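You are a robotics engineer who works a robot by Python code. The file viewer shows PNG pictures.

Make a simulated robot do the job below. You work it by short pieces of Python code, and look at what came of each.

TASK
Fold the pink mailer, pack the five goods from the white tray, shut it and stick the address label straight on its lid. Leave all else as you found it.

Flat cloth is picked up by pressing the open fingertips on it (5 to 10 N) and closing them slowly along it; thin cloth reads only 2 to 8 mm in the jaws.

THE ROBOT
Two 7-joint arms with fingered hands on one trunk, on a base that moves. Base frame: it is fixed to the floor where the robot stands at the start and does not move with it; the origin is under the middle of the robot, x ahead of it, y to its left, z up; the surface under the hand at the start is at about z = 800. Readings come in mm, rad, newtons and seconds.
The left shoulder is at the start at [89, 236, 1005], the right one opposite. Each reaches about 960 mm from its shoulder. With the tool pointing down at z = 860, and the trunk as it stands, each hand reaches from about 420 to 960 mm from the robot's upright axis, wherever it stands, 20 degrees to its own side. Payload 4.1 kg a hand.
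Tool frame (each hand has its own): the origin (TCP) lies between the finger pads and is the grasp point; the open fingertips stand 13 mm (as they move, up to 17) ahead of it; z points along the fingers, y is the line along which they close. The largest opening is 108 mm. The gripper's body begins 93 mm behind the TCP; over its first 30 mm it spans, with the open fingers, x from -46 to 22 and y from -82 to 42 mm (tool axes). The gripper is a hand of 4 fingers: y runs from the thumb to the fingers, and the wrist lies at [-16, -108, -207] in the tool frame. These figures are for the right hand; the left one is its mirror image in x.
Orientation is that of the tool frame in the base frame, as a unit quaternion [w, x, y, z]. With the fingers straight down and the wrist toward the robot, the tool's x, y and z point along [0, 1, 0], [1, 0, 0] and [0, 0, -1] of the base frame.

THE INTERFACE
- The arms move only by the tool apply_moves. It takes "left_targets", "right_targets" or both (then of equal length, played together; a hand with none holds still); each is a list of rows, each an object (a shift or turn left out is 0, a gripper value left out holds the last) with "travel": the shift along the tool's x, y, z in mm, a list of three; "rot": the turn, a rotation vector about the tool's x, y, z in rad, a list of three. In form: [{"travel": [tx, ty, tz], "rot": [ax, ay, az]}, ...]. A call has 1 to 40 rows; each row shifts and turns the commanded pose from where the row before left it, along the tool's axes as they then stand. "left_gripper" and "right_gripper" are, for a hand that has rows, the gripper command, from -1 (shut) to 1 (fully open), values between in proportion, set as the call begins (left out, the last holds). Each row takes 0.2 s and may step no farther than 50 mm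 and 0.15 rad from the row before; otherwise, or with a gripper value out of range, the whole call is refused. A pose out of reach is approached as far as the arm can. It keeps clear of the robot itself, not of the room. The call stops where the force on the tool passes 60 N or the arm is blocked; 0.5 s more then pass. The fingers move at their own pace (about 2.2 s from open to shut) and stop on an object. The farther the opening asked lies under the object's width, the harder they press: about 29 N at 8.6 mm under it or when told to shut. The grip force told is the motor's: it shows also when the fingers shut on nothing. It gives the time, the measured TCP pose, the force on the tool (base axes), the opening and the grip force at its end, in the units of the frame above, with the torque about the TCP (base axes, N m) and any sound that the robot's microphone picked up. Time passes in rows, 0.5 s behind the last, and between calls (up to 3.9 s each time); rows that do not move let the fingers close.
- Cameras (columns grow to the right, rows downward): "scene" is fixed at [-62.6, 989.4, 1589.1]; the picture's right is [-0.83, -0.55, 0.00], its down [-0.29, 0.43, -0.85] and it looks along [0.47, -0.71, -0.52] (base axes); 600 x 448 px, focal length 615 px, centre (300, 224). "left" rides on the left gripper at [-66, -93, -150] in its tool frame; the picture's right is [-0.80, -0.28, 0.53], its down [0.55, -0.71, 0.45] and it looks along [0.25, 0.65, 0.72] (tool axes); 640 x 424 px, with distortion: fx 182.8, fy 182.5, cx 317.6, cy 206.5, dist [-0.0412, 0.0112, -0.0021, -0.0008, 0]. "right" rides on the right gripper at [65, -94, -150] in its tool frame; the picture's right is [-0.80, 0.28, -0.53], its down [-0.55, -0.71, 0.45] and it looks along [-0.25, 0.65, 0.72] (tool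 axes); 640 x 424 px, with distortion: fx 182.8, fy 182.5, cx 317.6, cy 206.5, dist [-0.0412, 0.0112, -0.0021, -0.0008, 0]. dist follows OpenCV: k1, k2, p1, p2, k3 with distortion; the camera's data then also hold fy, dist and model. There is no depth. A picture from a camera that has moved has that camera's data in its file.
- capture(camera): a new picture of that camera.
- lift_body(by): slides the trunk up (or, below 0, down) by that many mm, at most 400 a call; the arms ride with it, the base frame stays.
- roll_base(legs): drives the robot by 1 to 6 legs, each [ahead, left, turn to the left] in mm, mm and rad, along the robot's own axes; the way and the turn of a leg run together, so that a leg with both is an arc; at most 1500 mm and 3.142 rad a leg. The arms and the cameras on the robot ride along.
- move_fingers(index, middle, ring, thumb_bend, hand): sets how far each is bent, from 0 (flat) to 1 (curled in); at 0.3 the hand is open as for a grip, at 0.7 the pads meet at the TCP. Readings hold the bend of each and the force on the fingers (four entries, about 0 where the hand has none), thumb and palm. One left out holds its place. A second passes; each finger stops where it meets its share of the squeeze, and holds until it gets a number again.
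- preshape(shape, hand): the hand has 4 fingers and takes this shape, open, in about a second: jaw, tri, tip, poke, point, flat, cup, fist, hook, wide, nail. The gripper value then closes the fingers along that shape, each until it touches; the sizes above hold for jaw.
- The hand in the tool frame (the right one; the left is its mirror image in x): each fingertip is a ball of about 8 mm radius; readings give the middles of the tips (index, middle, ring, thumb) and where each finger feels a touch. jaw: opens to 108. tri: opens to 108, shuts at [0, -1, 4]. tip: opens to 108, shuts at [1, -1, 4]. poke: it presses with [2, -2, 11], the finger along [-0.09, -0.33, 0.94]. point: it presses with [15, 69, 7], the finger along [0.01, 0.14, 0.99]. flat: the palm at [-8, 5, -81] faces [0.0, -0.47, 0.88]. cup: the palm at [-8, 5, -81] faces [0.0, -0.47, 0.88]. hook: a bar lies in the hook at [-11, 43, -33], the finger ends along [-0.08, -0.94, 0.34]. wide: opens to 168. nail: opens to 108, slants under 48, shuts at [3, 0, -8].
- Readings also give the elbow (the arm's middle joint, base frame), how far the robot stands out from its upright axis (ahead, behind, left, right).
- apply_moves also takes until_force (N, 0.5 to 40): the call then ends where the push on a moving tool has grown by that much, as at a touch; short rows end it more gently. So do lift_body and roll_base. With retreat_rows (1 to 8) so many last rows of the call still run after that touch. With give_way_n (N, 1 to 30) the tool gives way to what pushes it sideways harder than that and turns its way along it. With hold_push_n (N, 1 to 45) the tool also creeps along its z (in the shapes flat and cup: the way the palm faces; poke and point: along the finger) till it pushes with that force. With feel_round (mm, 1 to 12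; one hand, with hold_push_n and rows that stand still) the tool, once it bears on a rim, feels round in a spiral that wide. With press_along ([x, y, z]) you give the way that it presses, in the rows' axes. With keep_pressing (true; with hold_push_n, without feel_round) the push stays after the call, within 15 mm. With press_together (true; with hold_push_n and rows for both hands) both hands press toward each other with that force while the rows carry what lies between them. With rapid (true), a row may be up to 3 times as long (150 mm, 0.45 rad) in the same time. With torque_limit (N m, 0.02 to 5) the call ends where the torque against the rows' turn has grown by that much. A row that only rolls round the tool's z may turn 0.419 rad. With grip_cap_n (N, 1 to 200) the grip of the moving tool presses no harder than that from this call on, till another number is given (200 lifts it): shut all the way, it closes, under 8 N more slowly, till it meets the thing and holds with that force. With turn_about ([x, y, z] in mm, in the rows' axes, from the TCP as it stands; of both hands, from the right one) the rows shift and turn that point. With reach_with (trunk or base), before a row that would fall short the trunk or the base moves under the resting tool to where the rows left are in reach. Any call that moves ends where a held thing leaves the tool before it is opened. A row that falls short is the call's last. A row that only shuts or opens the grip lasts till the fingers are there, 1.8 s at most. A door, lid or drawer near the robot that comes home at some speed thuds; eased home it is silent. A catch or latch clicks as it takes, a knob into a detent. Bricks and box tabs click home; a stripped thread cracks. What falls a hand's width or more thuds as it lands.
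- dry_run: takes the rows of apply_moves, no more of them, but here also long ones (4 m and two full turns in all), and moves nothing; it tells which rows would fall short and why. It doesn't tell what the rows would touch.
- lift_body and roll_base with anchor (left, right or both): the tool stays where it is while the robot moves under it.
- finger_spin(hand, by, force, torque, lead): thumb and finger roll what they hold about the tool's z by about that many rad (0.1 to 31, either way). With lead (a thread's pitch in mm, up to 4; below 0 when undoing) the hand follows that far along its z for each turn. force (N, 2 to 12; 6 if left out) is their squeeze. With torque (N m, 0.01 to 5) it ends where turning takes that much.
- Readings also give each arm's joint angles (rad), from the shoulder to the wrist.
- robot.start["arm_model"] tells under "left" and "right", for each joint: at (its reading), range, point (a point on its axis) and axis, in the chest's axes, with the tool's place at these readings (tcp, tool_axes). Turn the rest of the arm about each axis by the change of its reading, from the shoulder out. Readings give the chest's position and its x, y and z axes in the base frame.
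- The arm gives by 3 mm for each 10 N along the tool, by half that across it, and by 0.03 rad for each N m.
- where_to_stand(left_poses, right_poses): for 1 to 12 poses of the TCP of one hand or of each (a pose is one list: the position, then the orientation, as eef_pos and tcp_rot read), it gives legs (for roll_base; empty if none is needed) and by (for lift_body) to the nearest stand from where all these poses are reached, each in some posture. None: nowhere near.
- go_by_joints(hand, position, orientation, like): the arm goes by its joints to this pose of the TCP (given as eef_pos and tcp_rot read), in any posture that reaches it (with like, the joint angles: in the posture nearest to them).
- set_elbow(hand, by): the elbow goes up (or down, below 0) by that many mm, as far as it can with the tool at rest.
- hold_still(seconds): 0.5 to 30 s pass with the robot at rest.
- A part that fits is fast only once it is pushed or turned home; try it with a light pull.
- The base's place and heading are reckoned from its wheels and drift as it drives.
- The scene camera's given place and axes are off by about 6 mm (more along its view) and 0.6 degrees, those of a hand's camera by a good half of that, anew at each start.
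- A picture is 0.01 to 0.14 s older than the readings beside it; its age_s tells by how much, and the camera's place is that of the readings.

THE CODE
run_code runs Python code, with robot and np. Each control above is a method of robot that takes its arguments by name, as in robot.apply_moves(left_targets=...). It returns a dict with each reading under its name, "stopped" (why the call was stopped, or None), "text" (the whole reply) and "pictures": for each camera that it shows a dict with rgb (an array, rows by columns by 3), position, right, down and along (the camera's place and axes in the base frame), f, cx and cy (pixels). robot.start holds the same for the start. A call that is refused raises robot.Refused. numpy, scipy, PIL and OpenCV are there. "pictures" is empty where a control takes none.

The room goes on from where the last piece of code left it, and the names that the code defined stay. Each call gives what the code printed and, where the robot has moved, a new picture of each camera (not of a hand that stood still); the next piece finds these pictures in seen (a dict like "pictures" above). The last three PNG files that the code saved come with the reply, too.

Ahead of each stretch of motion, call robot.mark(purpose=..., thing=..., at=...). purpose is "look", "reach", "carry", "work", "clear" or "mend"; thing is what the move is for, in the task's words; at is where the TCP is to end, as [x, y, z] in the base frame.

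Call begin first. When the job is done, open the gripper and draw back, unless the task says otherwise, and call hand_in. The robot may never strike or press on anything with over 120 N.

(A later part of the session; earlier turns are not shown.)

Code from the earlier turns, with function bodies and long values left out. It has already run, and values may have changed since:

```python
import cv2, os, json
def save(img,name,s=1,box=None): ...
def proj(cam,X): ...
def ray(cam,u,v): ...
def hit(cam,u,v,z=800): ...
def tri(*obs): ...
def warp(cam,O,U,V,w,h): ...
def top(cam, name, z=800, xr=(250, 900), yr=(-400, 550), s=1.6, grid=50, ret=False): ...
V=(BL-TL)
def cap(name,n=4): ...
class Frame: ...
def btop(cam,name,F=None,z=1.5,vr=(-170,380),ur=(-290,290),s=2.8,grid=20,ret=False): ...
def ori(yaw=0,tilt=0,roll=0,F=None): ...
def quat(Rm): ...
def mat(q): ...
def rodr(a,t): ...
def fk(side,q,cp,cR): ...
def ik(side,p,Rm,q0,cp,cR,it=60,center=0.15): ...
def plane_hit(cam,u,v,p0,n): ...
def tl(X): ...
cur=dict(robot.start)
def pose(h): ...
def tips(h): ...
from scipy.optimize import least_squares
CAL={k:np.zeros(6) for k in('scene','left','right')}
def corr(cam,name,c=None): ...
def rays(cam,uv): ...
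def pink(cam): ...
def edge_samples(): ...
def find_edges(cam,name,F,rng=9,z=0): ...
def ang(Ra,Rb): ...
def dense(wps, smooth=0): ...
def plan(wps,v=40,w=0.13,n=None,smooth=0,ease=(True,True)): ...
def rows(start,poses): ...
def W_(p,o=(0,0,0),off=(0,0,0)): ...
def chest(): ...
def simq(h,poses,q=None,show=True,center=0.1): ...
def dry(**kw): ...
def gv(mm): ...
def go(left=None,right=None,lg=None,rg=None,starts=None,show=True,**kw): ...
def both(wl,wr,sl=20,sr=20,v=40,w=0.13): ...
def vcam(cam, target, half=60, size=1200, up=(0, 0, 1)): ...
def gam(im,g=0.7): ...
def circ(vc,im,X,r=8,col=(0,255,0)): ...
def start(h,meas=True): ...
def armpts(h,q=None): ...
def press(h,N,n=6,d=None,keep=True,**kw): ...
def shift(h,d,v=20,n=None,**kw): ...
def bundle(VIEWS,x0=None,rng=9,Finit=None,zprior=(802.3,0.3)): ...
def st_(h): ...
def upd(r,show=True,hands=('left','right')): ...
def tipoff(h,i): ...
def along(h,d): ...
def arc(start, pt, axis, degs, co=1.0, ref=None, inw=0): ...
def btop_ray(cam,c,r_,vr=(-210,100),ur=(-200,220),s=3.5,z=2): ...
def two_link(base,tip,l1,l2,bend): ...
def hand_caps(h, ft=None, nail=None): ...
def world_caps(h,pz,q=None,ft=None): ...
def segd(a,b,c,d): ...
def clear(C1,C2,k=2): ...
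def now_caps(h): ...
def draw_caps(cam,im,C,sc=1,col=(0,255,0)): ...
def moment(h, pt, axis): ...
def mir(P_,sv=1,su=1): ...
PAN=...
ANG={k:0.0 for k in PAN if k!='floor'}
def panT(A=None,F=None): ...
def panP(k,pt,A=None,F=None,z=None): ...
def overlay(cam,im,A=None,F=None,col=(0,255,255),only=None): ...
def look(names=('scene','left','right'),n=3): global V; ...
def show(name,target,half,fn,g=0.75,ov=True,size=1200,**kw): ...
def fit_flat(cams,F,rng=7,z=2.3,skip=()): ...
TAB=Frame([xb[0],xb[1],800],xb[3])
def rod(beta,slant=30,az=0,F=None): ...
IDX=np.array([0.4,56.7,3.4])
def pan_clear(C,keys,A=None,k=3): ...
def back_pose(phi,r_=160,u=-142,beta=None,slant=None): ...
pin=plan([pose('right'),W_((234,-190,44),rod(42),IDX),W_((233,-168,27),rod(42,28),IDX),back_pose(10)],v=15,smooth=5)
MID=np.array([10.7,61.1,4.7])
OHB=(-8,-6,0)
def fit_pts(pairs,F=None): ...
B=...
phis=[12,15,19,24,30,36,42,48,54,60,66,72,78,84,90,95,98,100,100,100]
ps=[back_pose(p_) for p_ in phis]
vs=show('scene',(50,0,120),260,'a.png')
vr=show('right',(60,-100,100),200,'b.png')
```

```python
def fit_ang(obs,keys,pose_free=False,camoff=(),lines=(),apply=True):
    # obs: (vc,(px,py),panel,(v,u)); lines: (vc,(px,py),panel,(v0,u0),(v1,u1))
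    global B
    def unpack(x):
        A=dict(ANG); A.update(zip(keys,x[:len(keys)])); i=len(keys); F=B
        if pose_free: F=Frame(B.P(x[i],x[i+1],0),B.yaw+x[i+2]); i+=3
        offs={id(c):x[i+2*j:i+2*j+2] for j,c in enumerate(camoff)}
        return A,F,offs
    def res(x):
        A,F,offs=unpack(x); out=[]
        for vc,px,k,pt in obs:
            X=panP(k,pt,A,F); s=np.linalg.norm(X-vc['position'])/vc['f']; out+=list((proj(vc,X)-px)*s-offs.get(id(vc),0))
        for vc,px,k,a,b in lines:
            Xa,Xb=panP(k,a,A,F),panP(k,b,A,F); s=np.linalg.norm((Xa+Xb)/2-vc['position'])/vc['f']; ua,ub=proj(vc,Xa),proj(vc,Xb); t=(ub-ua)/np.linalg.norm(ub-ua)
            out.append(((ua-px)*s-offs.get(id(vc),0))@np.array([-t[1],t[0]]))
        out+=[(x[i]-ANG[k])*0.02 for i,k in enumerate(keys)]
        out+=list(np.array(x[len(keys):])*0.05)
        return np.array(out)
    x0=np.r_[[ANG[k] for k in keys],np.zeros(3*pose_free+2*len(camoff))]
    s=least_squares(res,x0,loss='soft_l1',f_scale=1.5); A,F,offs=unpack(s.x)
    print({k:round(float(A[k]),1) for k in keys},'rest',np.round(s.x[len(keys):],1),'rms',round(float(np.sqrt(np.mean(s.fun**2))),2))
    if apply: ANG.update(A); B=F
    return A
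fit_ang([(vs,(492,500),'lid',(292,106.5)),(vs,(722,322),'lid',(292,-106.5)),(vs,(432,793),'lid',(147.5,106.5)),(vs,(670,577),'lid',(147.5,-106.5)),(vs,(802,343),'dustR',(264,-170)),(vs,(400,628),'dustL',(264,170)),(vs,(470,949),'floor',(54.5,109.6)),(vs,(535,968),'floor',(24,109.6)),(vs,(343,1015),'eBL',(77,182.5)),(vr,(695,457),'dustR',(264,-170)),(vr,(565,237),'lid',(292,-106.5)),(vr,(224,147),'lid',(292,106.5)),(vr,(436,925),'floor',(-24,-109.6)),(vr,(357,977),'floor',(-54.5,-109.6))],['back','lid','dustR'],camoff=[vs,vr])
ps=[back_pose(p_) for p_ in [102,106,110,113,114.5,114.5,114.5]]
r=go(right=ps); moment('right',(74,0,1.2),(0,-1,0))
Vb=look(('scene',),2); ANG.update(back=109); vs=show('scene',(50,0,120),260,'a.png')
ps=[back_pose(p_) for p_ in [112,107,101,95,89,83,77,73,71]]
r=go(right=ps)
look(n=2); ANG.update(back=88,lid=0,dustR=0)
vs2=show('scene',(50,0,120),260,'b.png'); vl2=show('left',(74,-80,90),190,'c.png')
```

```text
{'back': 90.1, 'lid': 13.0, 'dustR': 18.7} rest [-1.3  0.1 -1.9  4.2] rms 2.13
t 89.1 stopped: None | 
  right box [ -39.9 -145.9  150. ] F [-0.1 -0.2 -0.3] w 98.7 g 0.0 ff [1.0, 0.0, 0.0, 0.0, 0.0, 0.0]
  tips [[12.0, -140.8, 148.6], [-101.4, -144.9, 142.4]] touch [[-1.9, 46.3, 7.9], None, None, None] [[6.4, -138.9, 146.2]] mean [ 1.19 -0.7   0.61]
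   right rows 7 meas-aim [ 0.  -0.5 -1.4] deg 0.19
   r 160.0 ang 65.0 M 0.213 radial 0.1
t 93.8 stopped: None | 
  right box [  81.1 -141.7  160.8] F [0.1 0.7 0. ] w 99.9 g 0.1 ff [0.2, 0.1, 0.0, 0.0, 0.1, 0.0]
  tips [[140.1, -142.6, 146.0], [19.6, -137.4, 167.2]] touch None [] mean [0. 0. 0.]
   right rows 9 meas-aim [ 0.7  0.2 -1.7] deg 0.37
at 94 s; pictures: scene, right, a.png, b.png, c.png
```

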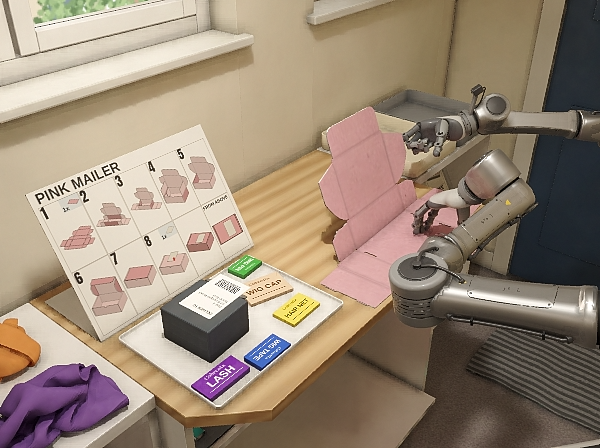

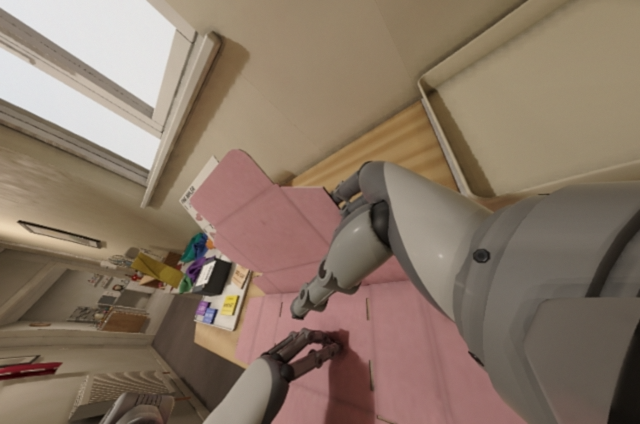

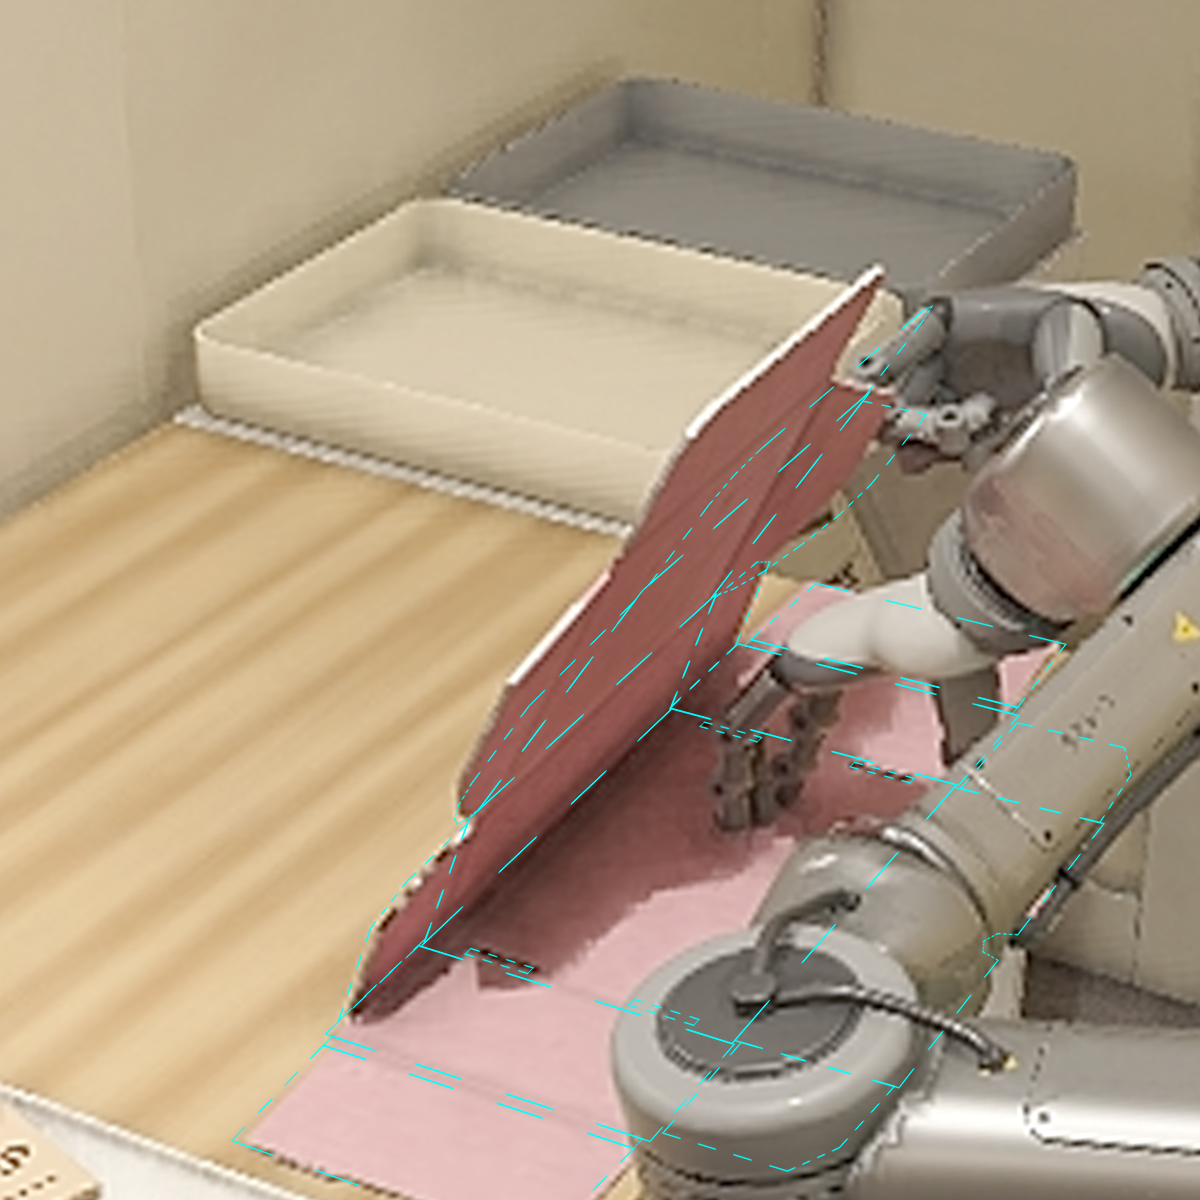

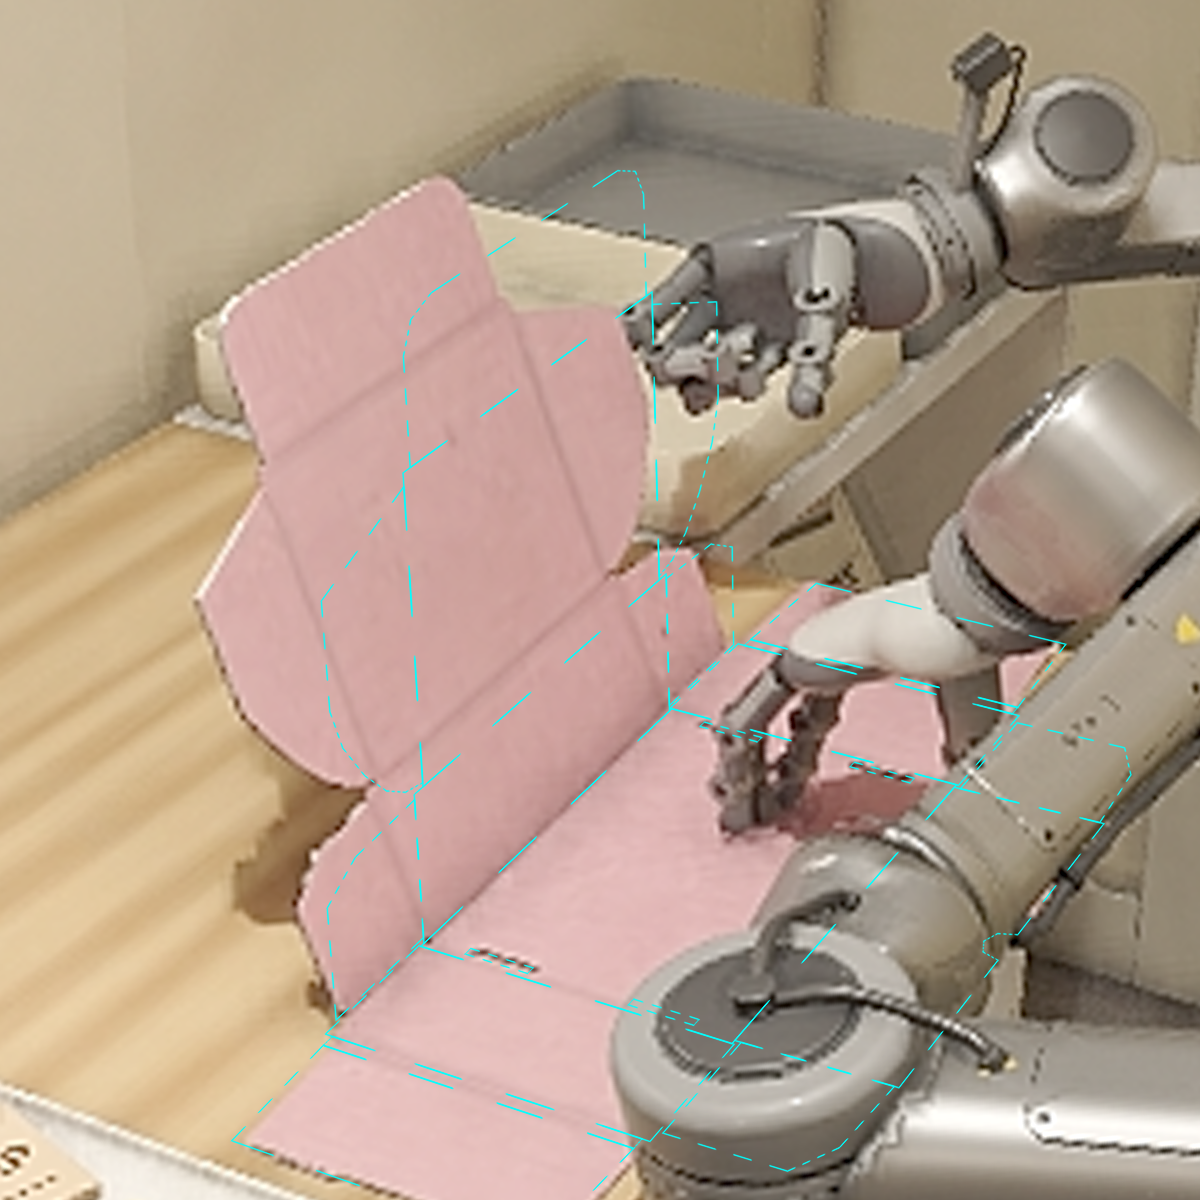

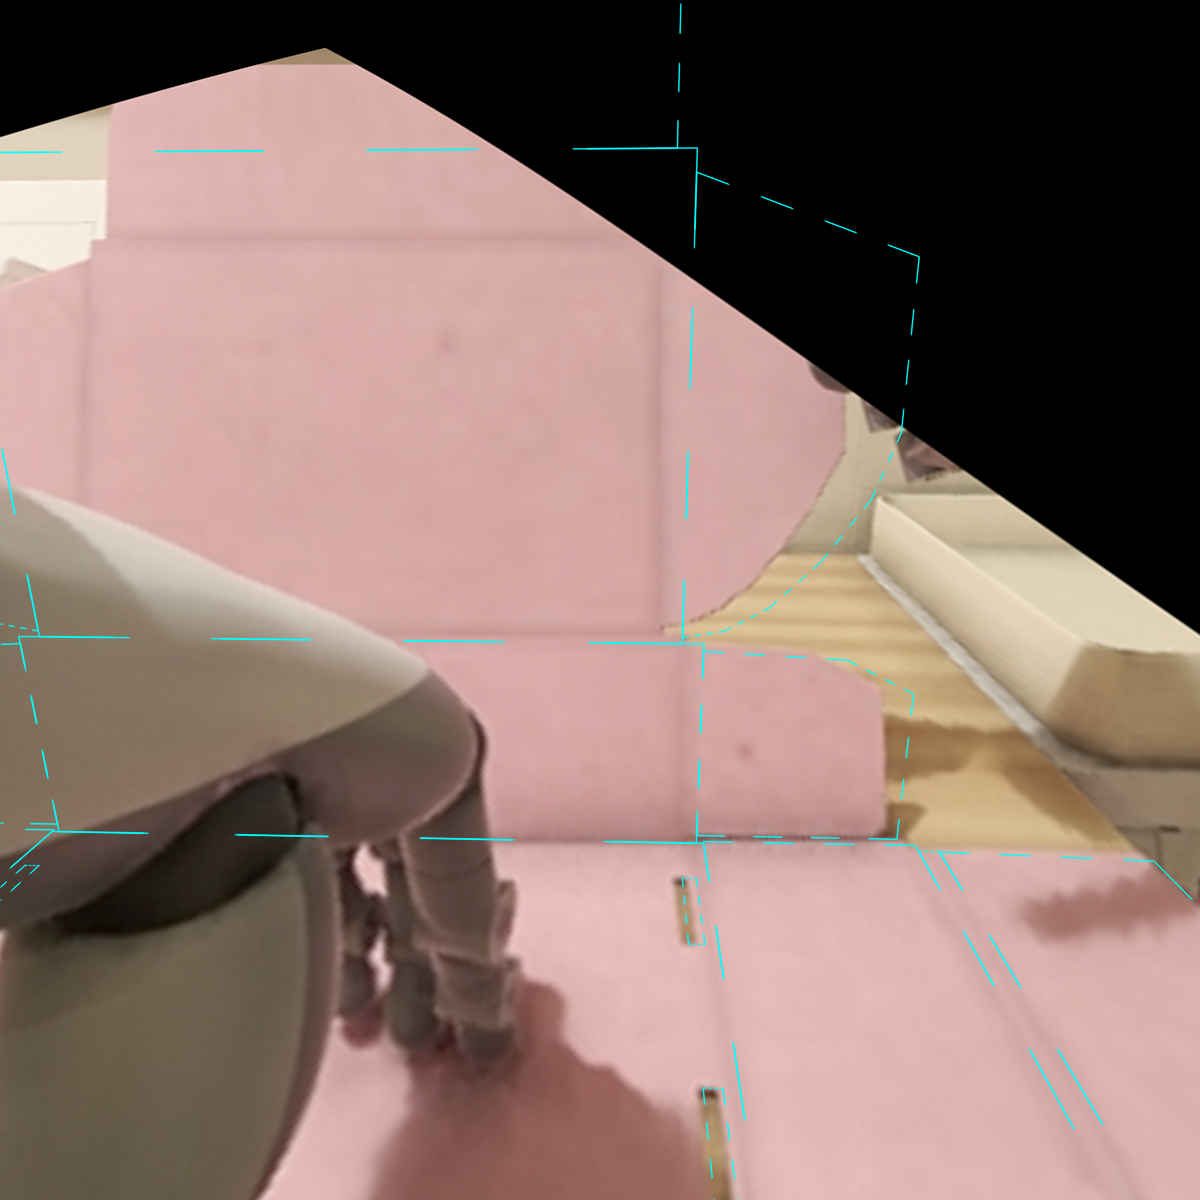

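```python
ANG.update(back=105,lid=8,dustR=15)
fit_ang([(vs,(612,570),'lid',(292,106.5)),(vs,(833,378),'lid',(292,-106.5)),(vs,(475,815),'lid',(147.5,106.5)),(vs,(718,590),'lid',(147.5,-106.5)),(vs,(893,397),'dustR',(264,-170)),(vs,(512,685),'dustL',(264,170)),(vs,(470,949),'floor',(54.5,109.6)),(vs,(537,968),'floor',(24,109.6)),(vs,(353,1020),'eBL',(77,182.5))],['back','lid','dustR'],camoff=[vs])
ANG.update(back=68,lid=0,dustR=0)
fit_ang([(vs2,(262,468),'lid',(292,106.5)),(vs2,(505,298),'lid',(292,-106.5)),(vs2,(368,788),'lid',(147.5,106.5)),(vs2,(608,578),'lid',(147.5,-106.5)),(vs2,(615,308),'dustR',(264,-170)),(vs2,(200,598),'dustL',(264,170)),(vs2,(470,949),'floor',(54.5,109.6)),(vs2,(537,968),'floor',(24,109.6)),(vs2,(340,1015),'eBL',(77,182.5)),
 (vl2,(92,240),'lid',(292,106.5)),(vl2,(663,632),'lid',(147.5,-106.5)),(vl2,(845,452),'dustR',(215,-170)),(vl2,(882,692),'eBR',(131,-182.5)),(vl2,(682,878),'floor',(54.5,-109.6)),(vl2,(690,944),'floor',(24,-109.6)),(vl2,(708,1088),'floor',(-24,-109.6))],['back','lid','dustR'],camoff=[vs2,vl2])
print(pan_clear(now_caps('right'),['dustR','lid']))
r=upd(robot.hold_still(seconds=0.5))
vr=show('right',(130,-140,140),90,'a.png')
```

```text
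{'back': 107.0, 'lid': 9.6, 'dustR': 13.3} rest [-1.8 -0.8] rms 2.52
{'back': 63.0, 'lid': 8.9, 'dustR': 5.2} rest [-2.8 -0.1  3.2 -0.8] rms 1.72
[(-2, 'idx2', 'dustR'), (0, 'idx3', 'dustR'), (2, 'idx1', 'dustR')]
t 94.5 stopped: None | 
  left box [-74.5 -37.3  17.7] F [ 0.1  1.2 22.5] w 105.2 g 0.0 ff [0.0, 22.5, 0.1, 0.0, 0.0, 0.0]
  right box [  81.1 -142.   161. ] F [0.4 0.1 0.1] w 100.9 g 0.1 ff [0.2, 0.1, 0.0, 0.0, 0.0, 0.0]
  tips [[-15.8, -56.1, 11.8], [-133.2, -20.1, 18.3]] touch [None, [10.4, 63.7, 11.6], None, None] [[-10.4, -37.7, 3.8]] mean [-0.95  0.89 22.4 ]
  tips [[140.7, -143.5, 146.8], [19.6, -137.6, 167.3]] touch None [] mean [ 0.39 -0.67  0.41]
at 95 s; pictures: scene, right, a.png
```

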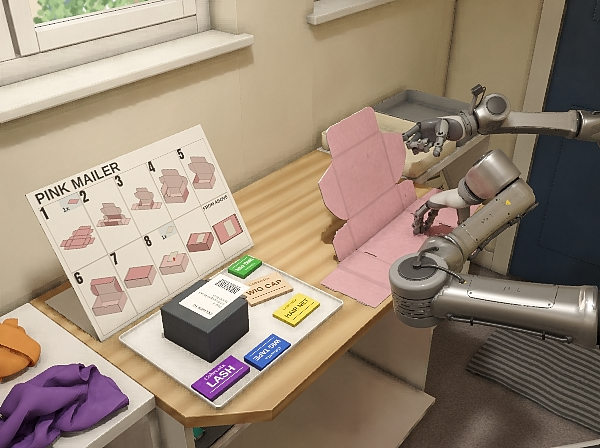

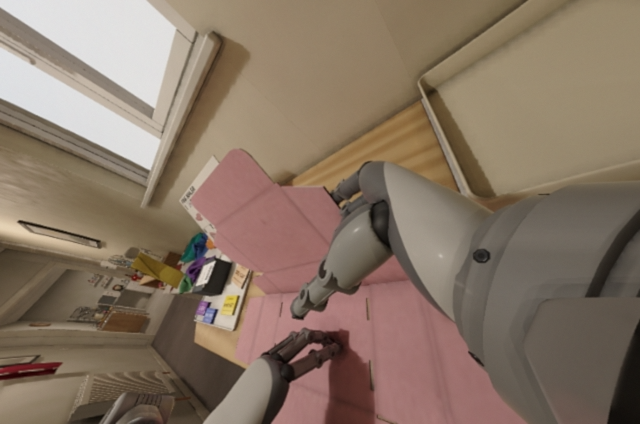

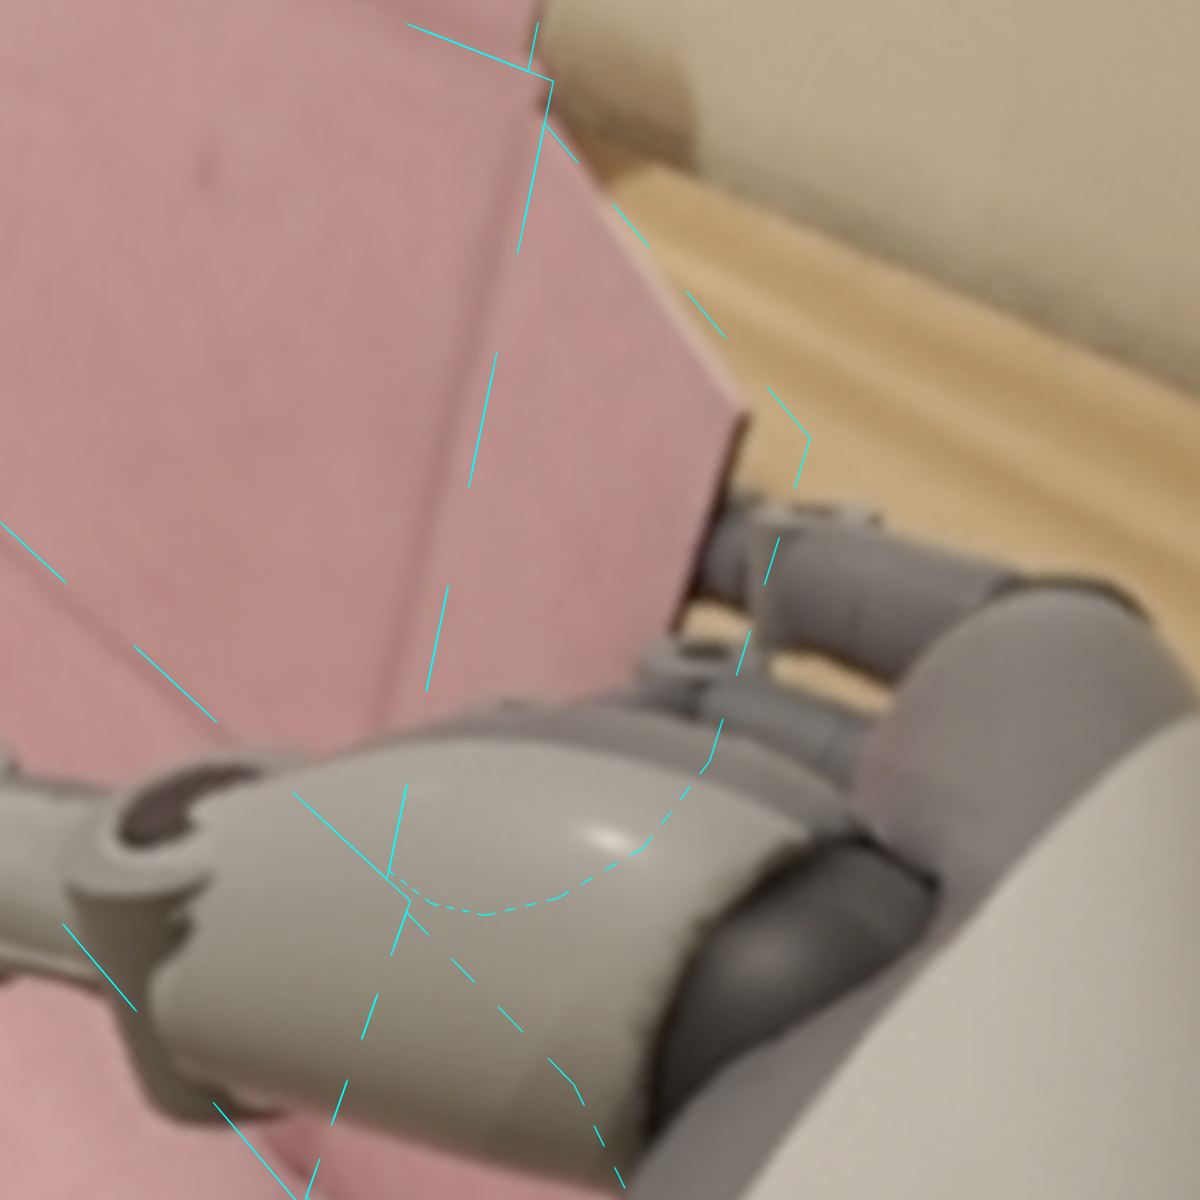

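```python
print(ANG)
print(PAN)
print(cur.keys())
look(['scene','left','right'],4)
from PIL import Image
Image.fromarray(np.clip(V['scene']['rgb'],0,255).astype(np.uint8)).resize((1200,896),Image.LANCZOS).save('a.png')
Image.fromarray(np.clip(V['left']['rgb'],0,255).astype(np.uint8)).resize((1280,848),Image.LANCZOS).save('b.png')
Image.fromarray(np.clip(V['right']['rgb'],0,255).astype(np.uint8)).resize((1280,848),Image.LANCZOS).save('c.png')
```

```text
{'front': 1.5, 'back': np.float64(62.997025264019555), 'lid': np.float64(8.870081116051082), 'tuck': 0.0, 'eFL': 0.0, 'eBL': 0.0, 'dustL': 0.0, 'outL': 0.0, 'topL': 0.0, 'inL': 0.0, 'eFR': 0.0, 'eBR': 0.0, 'dustR': np.float64(5.222975098201173), 'outR': 0.0, 'topR': 0.0, 'inR': 0.0}
{'floor': (None, None, None, [(-74, -116), (-74, 116), (74, 116), (74, -116)]), 'front': ('floor', (-74, 0), (0, 1, 0), [(-74, -113.5), (-147, -113.5), (-147, -11), (-139, -8), (-136, 0), (-139, 8), (-147, 11), (-147, 113.5), (-74, 113.5)]), 'back': ('floor', (74, 0), (0, -1, 0), [(74, -113.5), (147.5, -113.5), (147.5, 113.5), (74, 113.5)]), 'lid': ('back', (147.5, 0), (0, -1, 0), [(147.5, -106.5), (292, -106.5), (292, 106.5), (147.5, 106.5)]), 'tuck': ('lid', (292, 0), (0, -1, 0), [(292, -101), (340, -101), (353, -94), (358.5, -78), (358.5, 78), (353, 94), (340, 101), (292, 101)]), 'eFL': ('front', (0, 113.5), (1, 0, 0), [(-77, 113.5), (-77, 182.5), (-131, 182.5), (-142.5, 160), (-145, 113.5)]), 'eBL': ('back', (0, 113.5), (1, 0, 0), [(77, 113.5), (77, 182.5), (131, 182.5), (142.5, 160), (145, 113.5)]), 'dustL': ('lid', (0, 106.5), (1, 0, 0), [(149.5, 106.5), (152, 120), (160, 134), (175, 149), (195, 163), (215, 170), (264, 170), (286, 106.5)]), 'outL': ('floor', (0, 116), (1, 0, 0), [(-75, 116), (-75, 189.5), (75, 189.5), (75, 116)]), 'topL':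 ('outL', (0, 189.5), (1, 0, 0), [(-71.5, 189.5), (-71.5, 196.5), (71.5, 196.5), (71.5, 189.5)]), 'inL': ('topL', (0, 196.5), (1, 0, 0), [(-71.5, 196.5), (-68.5, 267), (68.5, 267), (71.5, 196.5)]), 'eFR': ('front', (0, -113.5), (-1, 0, 0), [(-77, -113.5), (-77, -182.5), (-131, -182.5), (-142.5, -160), (-145, -113.5)]), 'eBR': ('back', (0, -113.5), (-1, 0, 0), [(77, -113.5), (77, -182.5), (131, -182.5), (142.5, -160), (145, -113.5)]), 'dustR': ('lid', (0, -106.5), (-1, 0, 0), [(149.5, -106.5), (152, -120), (160, -134), (175, -149), (195, -163), (215, -170), (264, -170), (286, -106.5)]), 'outR': ('floor', (0, -116), (-1, 0, 0), [(-75, -116), (-75, -189.5), (75, -189.5), (75, -116)]), 'topR': ('outR', (0, -189.5), (-1, 0, 0), [(-71.5, -189.5), (-71.5, -196.5), (71.5, -196.5), (71.5, -189.5)]), 'inR': ('topR', (0, -196.5), (-1, 0, 0), [(-71.5, -196.5), (-68.5, -267), (68.5, -267), (71.5, -196.5)])}
dict_keys(['stopped', 'text', 'time', 'left_eef_pos', 'left_tcp_rot', 'left_contact_force', 'left_torque', 'left_gripper_width', 'left_gripper_force', 'left_shape', 'left_bend', 'left_finger forces', 'left_fingertips', 'left_joint angles', 'left_elbow', 'right_eef_pos', 'right_tcp_rot', 'right_contact_force', 'right_torque', 'right_gripper_width', 'right_gripper_force', 'right_shape', 'right_bend', 'right_finger forces', 'right_fingertips', 'right_joint angles', 'right_elbow', 'trunk travel left (down, up)', 'robot x, y, heading', 'stands out', 'chest position', 'chest axes', 'pictures', 'arm_model', "left joints allow a turn about the tool's z of", "right joints allow a turn about the tool's z of", 'stopped in row 4 (left hand)', 'left_still pressing with', 'stopped in row 12 (right hand)', 'stopped in row 11 (right hand)', 'stopped in row 6 (right hand)', 'stopped in row 2 (right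 hand)', 'stopped in row 2 (left hand)', 'stopped in row 8 (left hand)', 'left_mean force', 'left_touch', 'right_mean force'])
at 95 s; pictures: a.png, b.png, c.png
```

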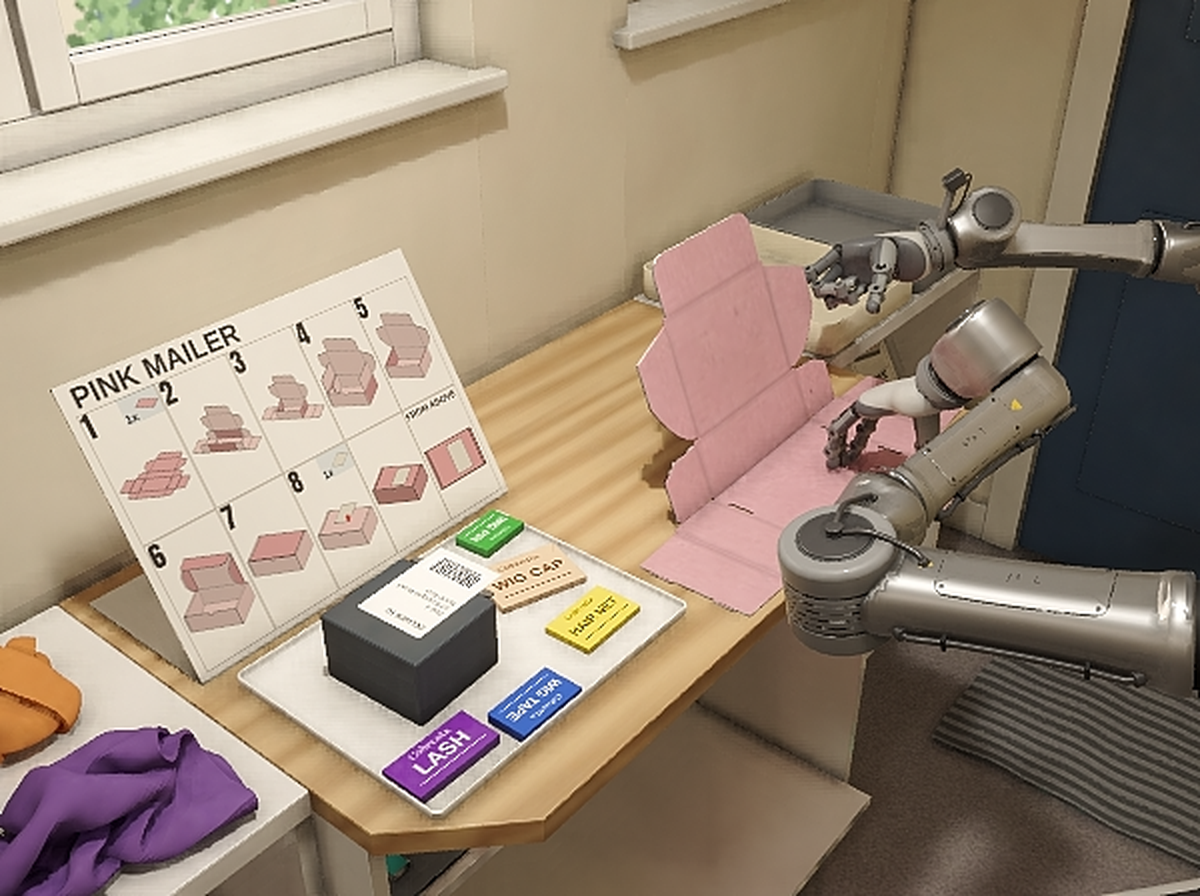

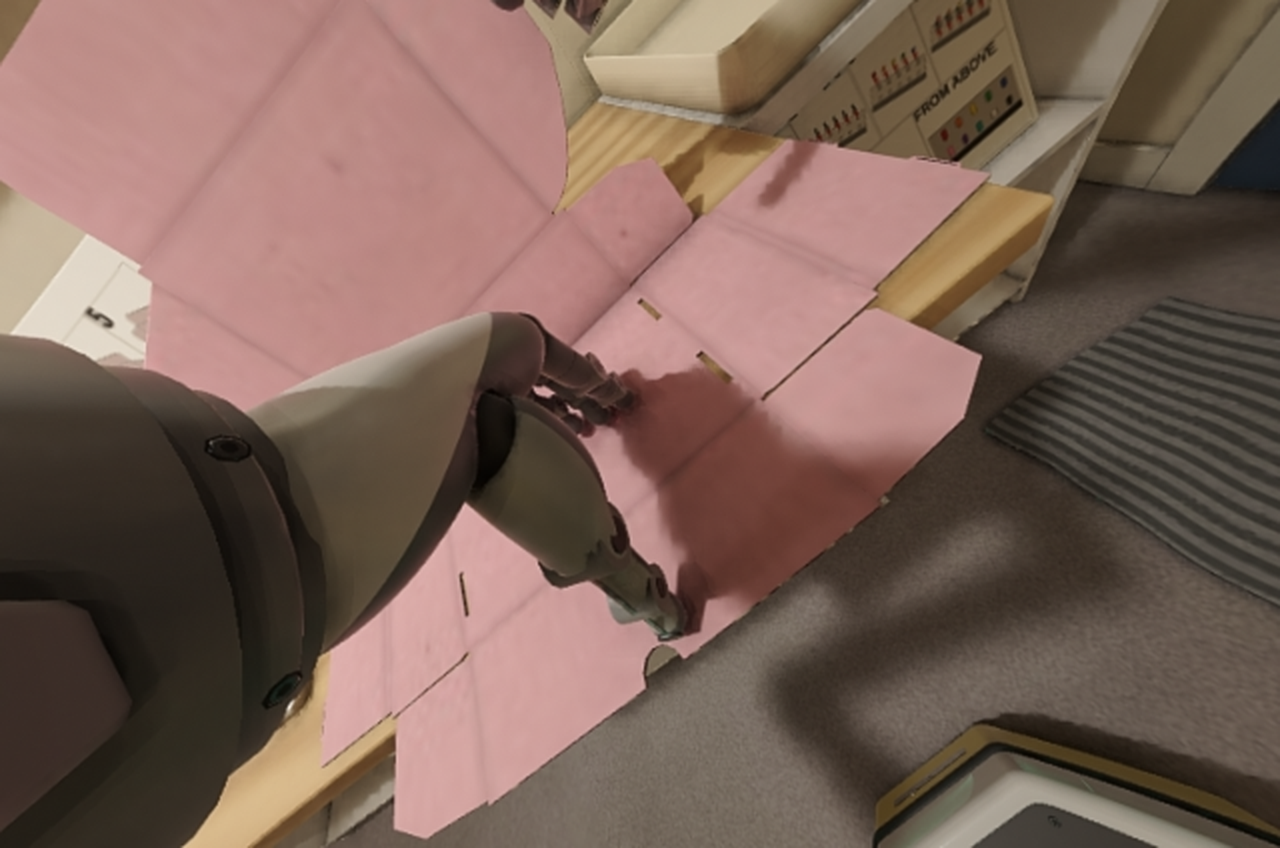

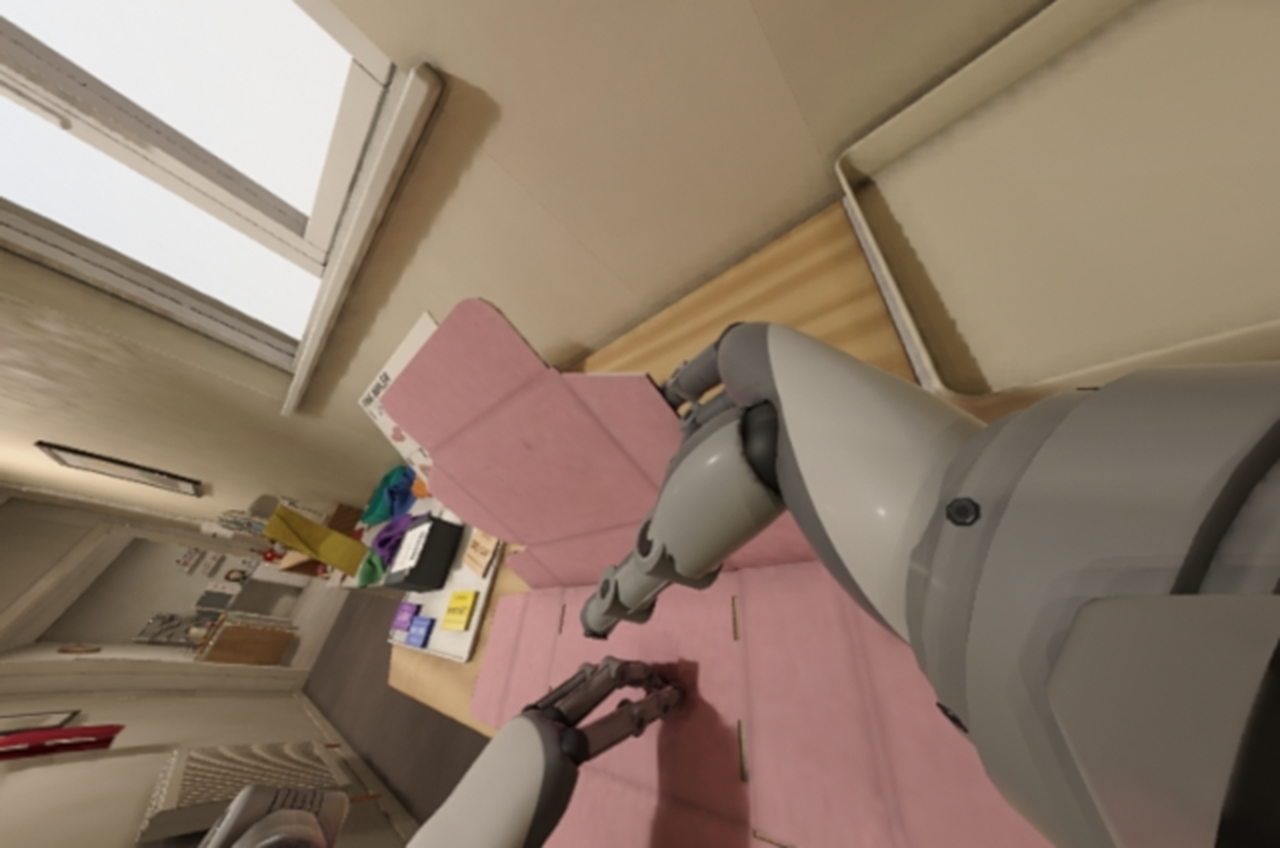

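```python
look(n=6)
va=show('scene',(120,0,110),230,'a.png')
vb=show('left',(110,-110,70),130,'b.png')
vc_=show('right',(130,60,110),260,'c.png')
```

```text
at 95 s; pictures: a.png, b.png, c.png
```

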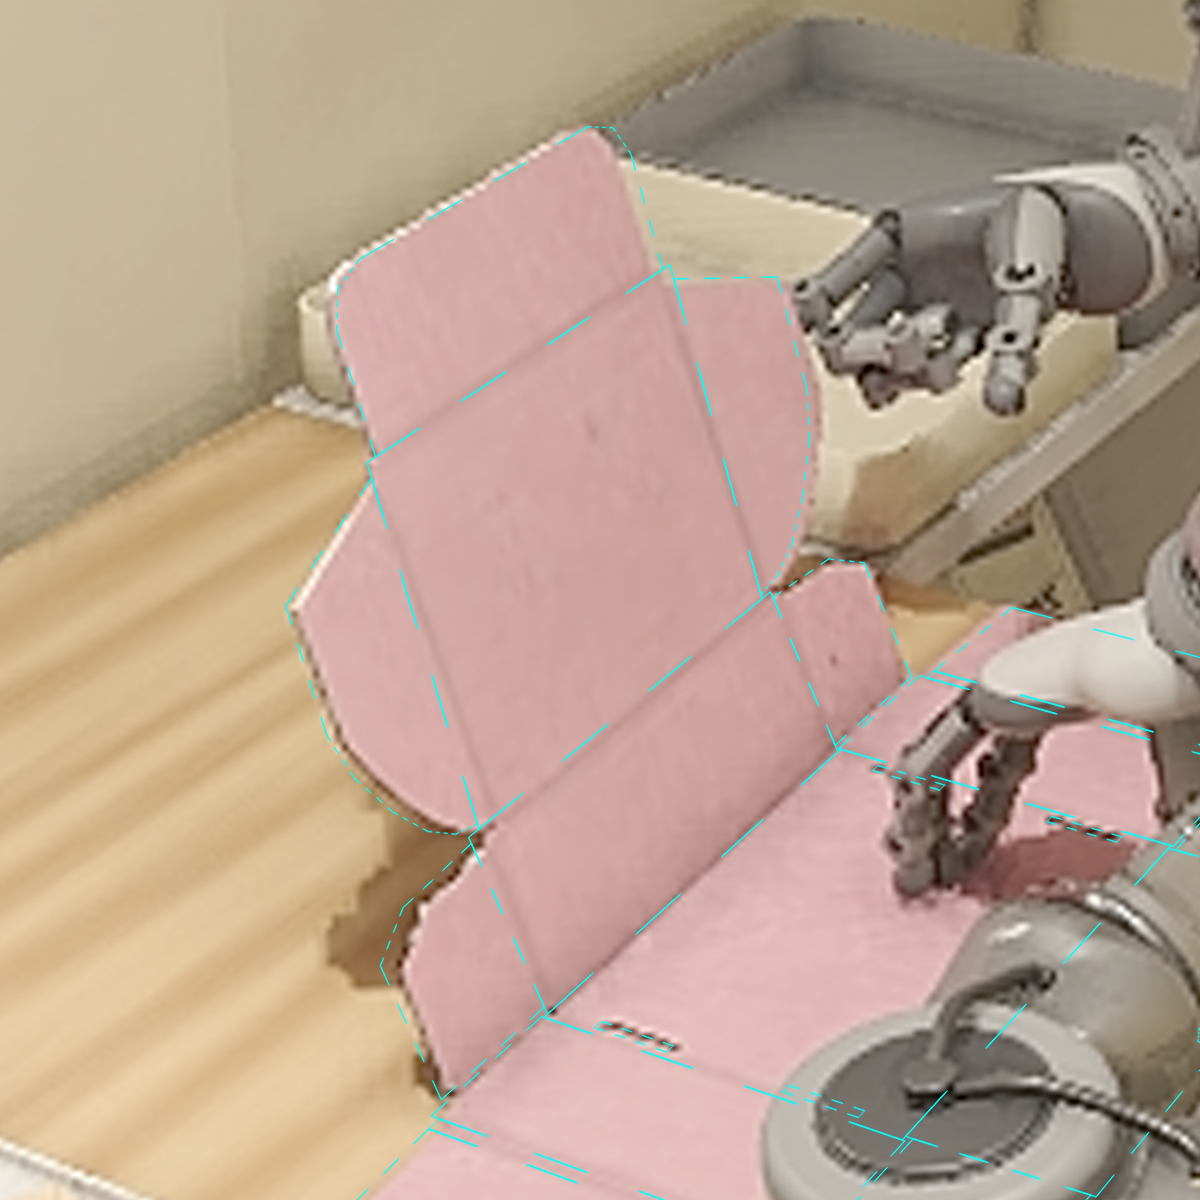

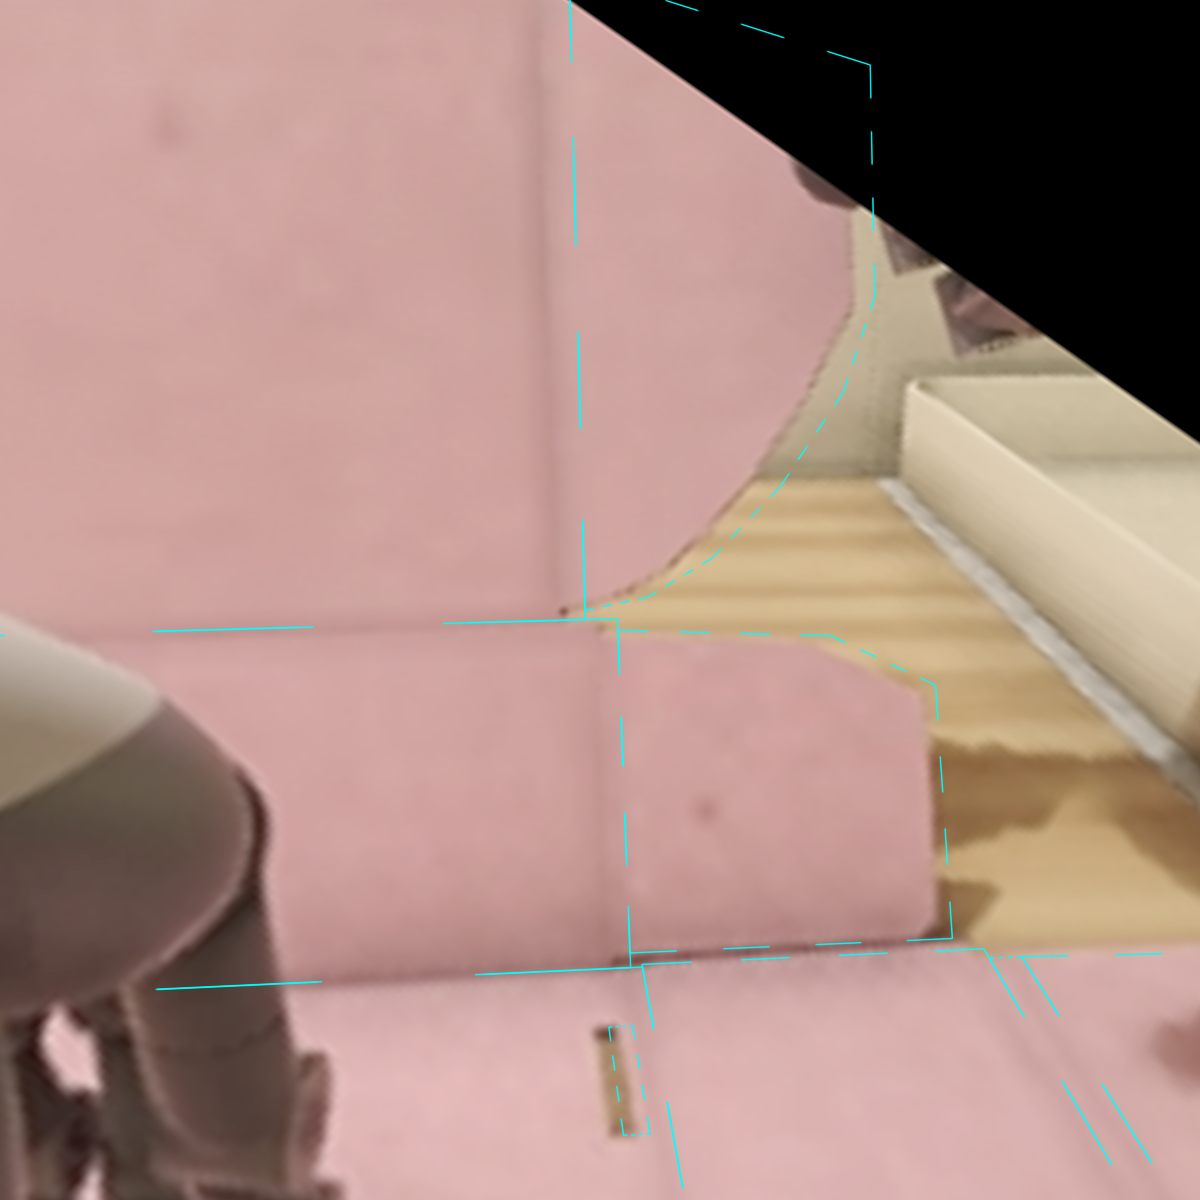

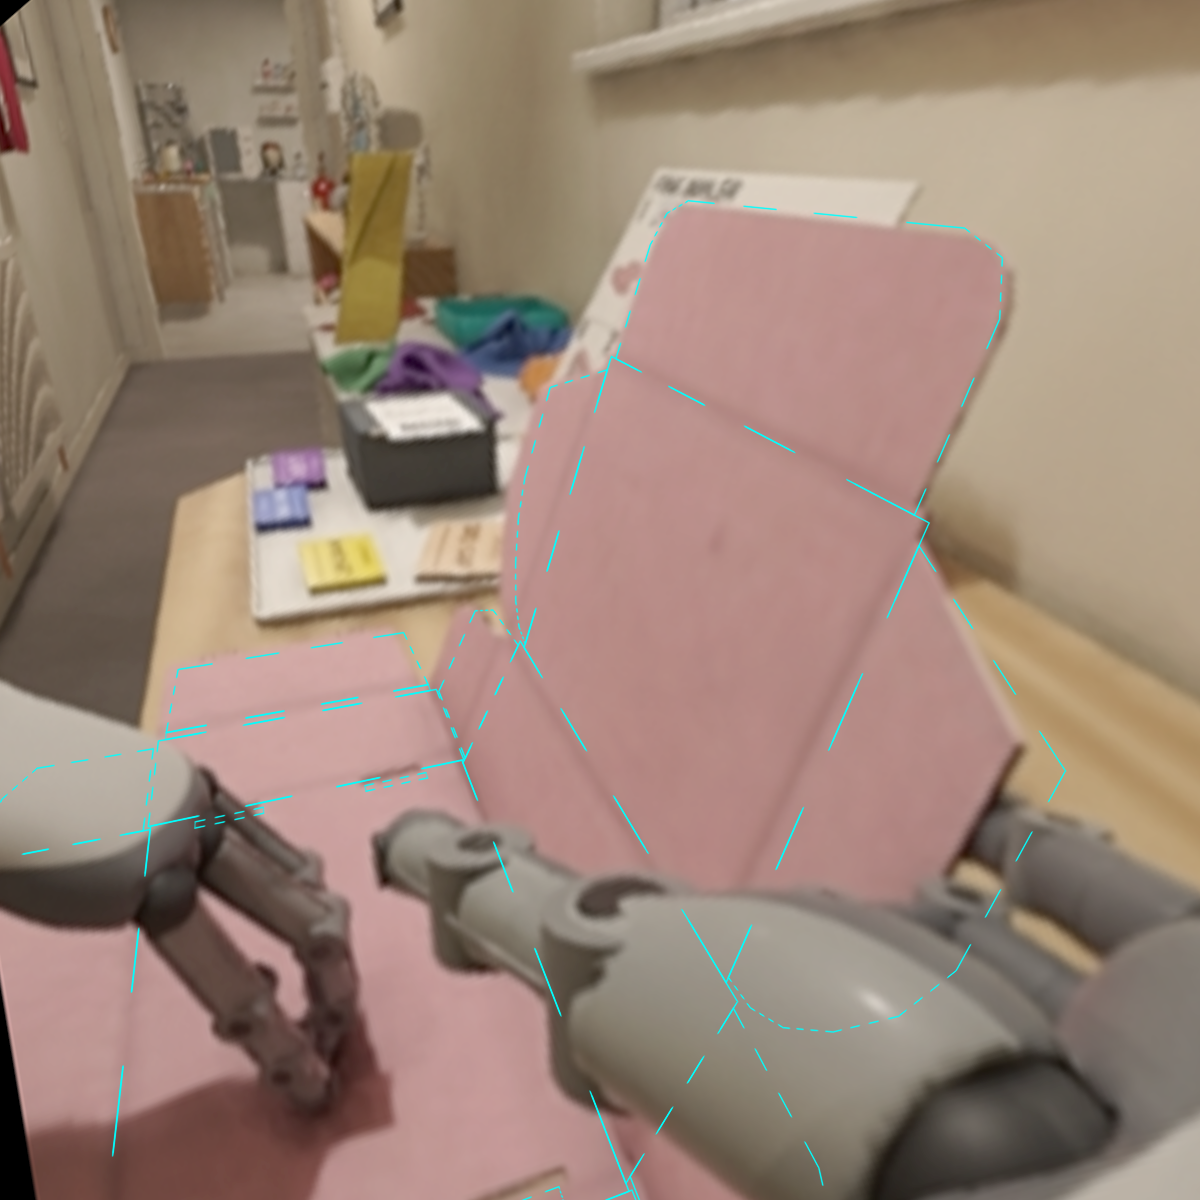

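```python
print(CAL)
from scipy.ndimage import map_coordinates
def pinkness(rgb):
    lab=cv2.cvtColor(np.clip(rgb,0,255).astype(np.float32)/255,cv2.COLOR_RGB2Lab)
    return (lab[...,1]-0.45*lab[...,2])/(lab[...,0]+16)*80
out=[]
for k in V:
    P=pinkness(V[k]['rgb']); out.append(cv2.resize(np.clip((P+15)*6,0,255).astype(np.uint8),(640,424)))
Image.fromarray(np.vstack(out)).save('a.png')
```

```text
{'scene': array([-0.13621552,  0.21182941,  0.60144667,  1.99254194,  1.41943939,
       -4.96934082]), 'left': array([-0.1811842 ,  0.34293684, -0.41248726, -0.41999054,  0.15941217,
       -0.59315726]), 'right': array([-0.56901428, -0.67868961, -0.23480751,  3.78088664, -4.75659463,
       -2.00300447])}
at 95 s; pictures: a.png
```

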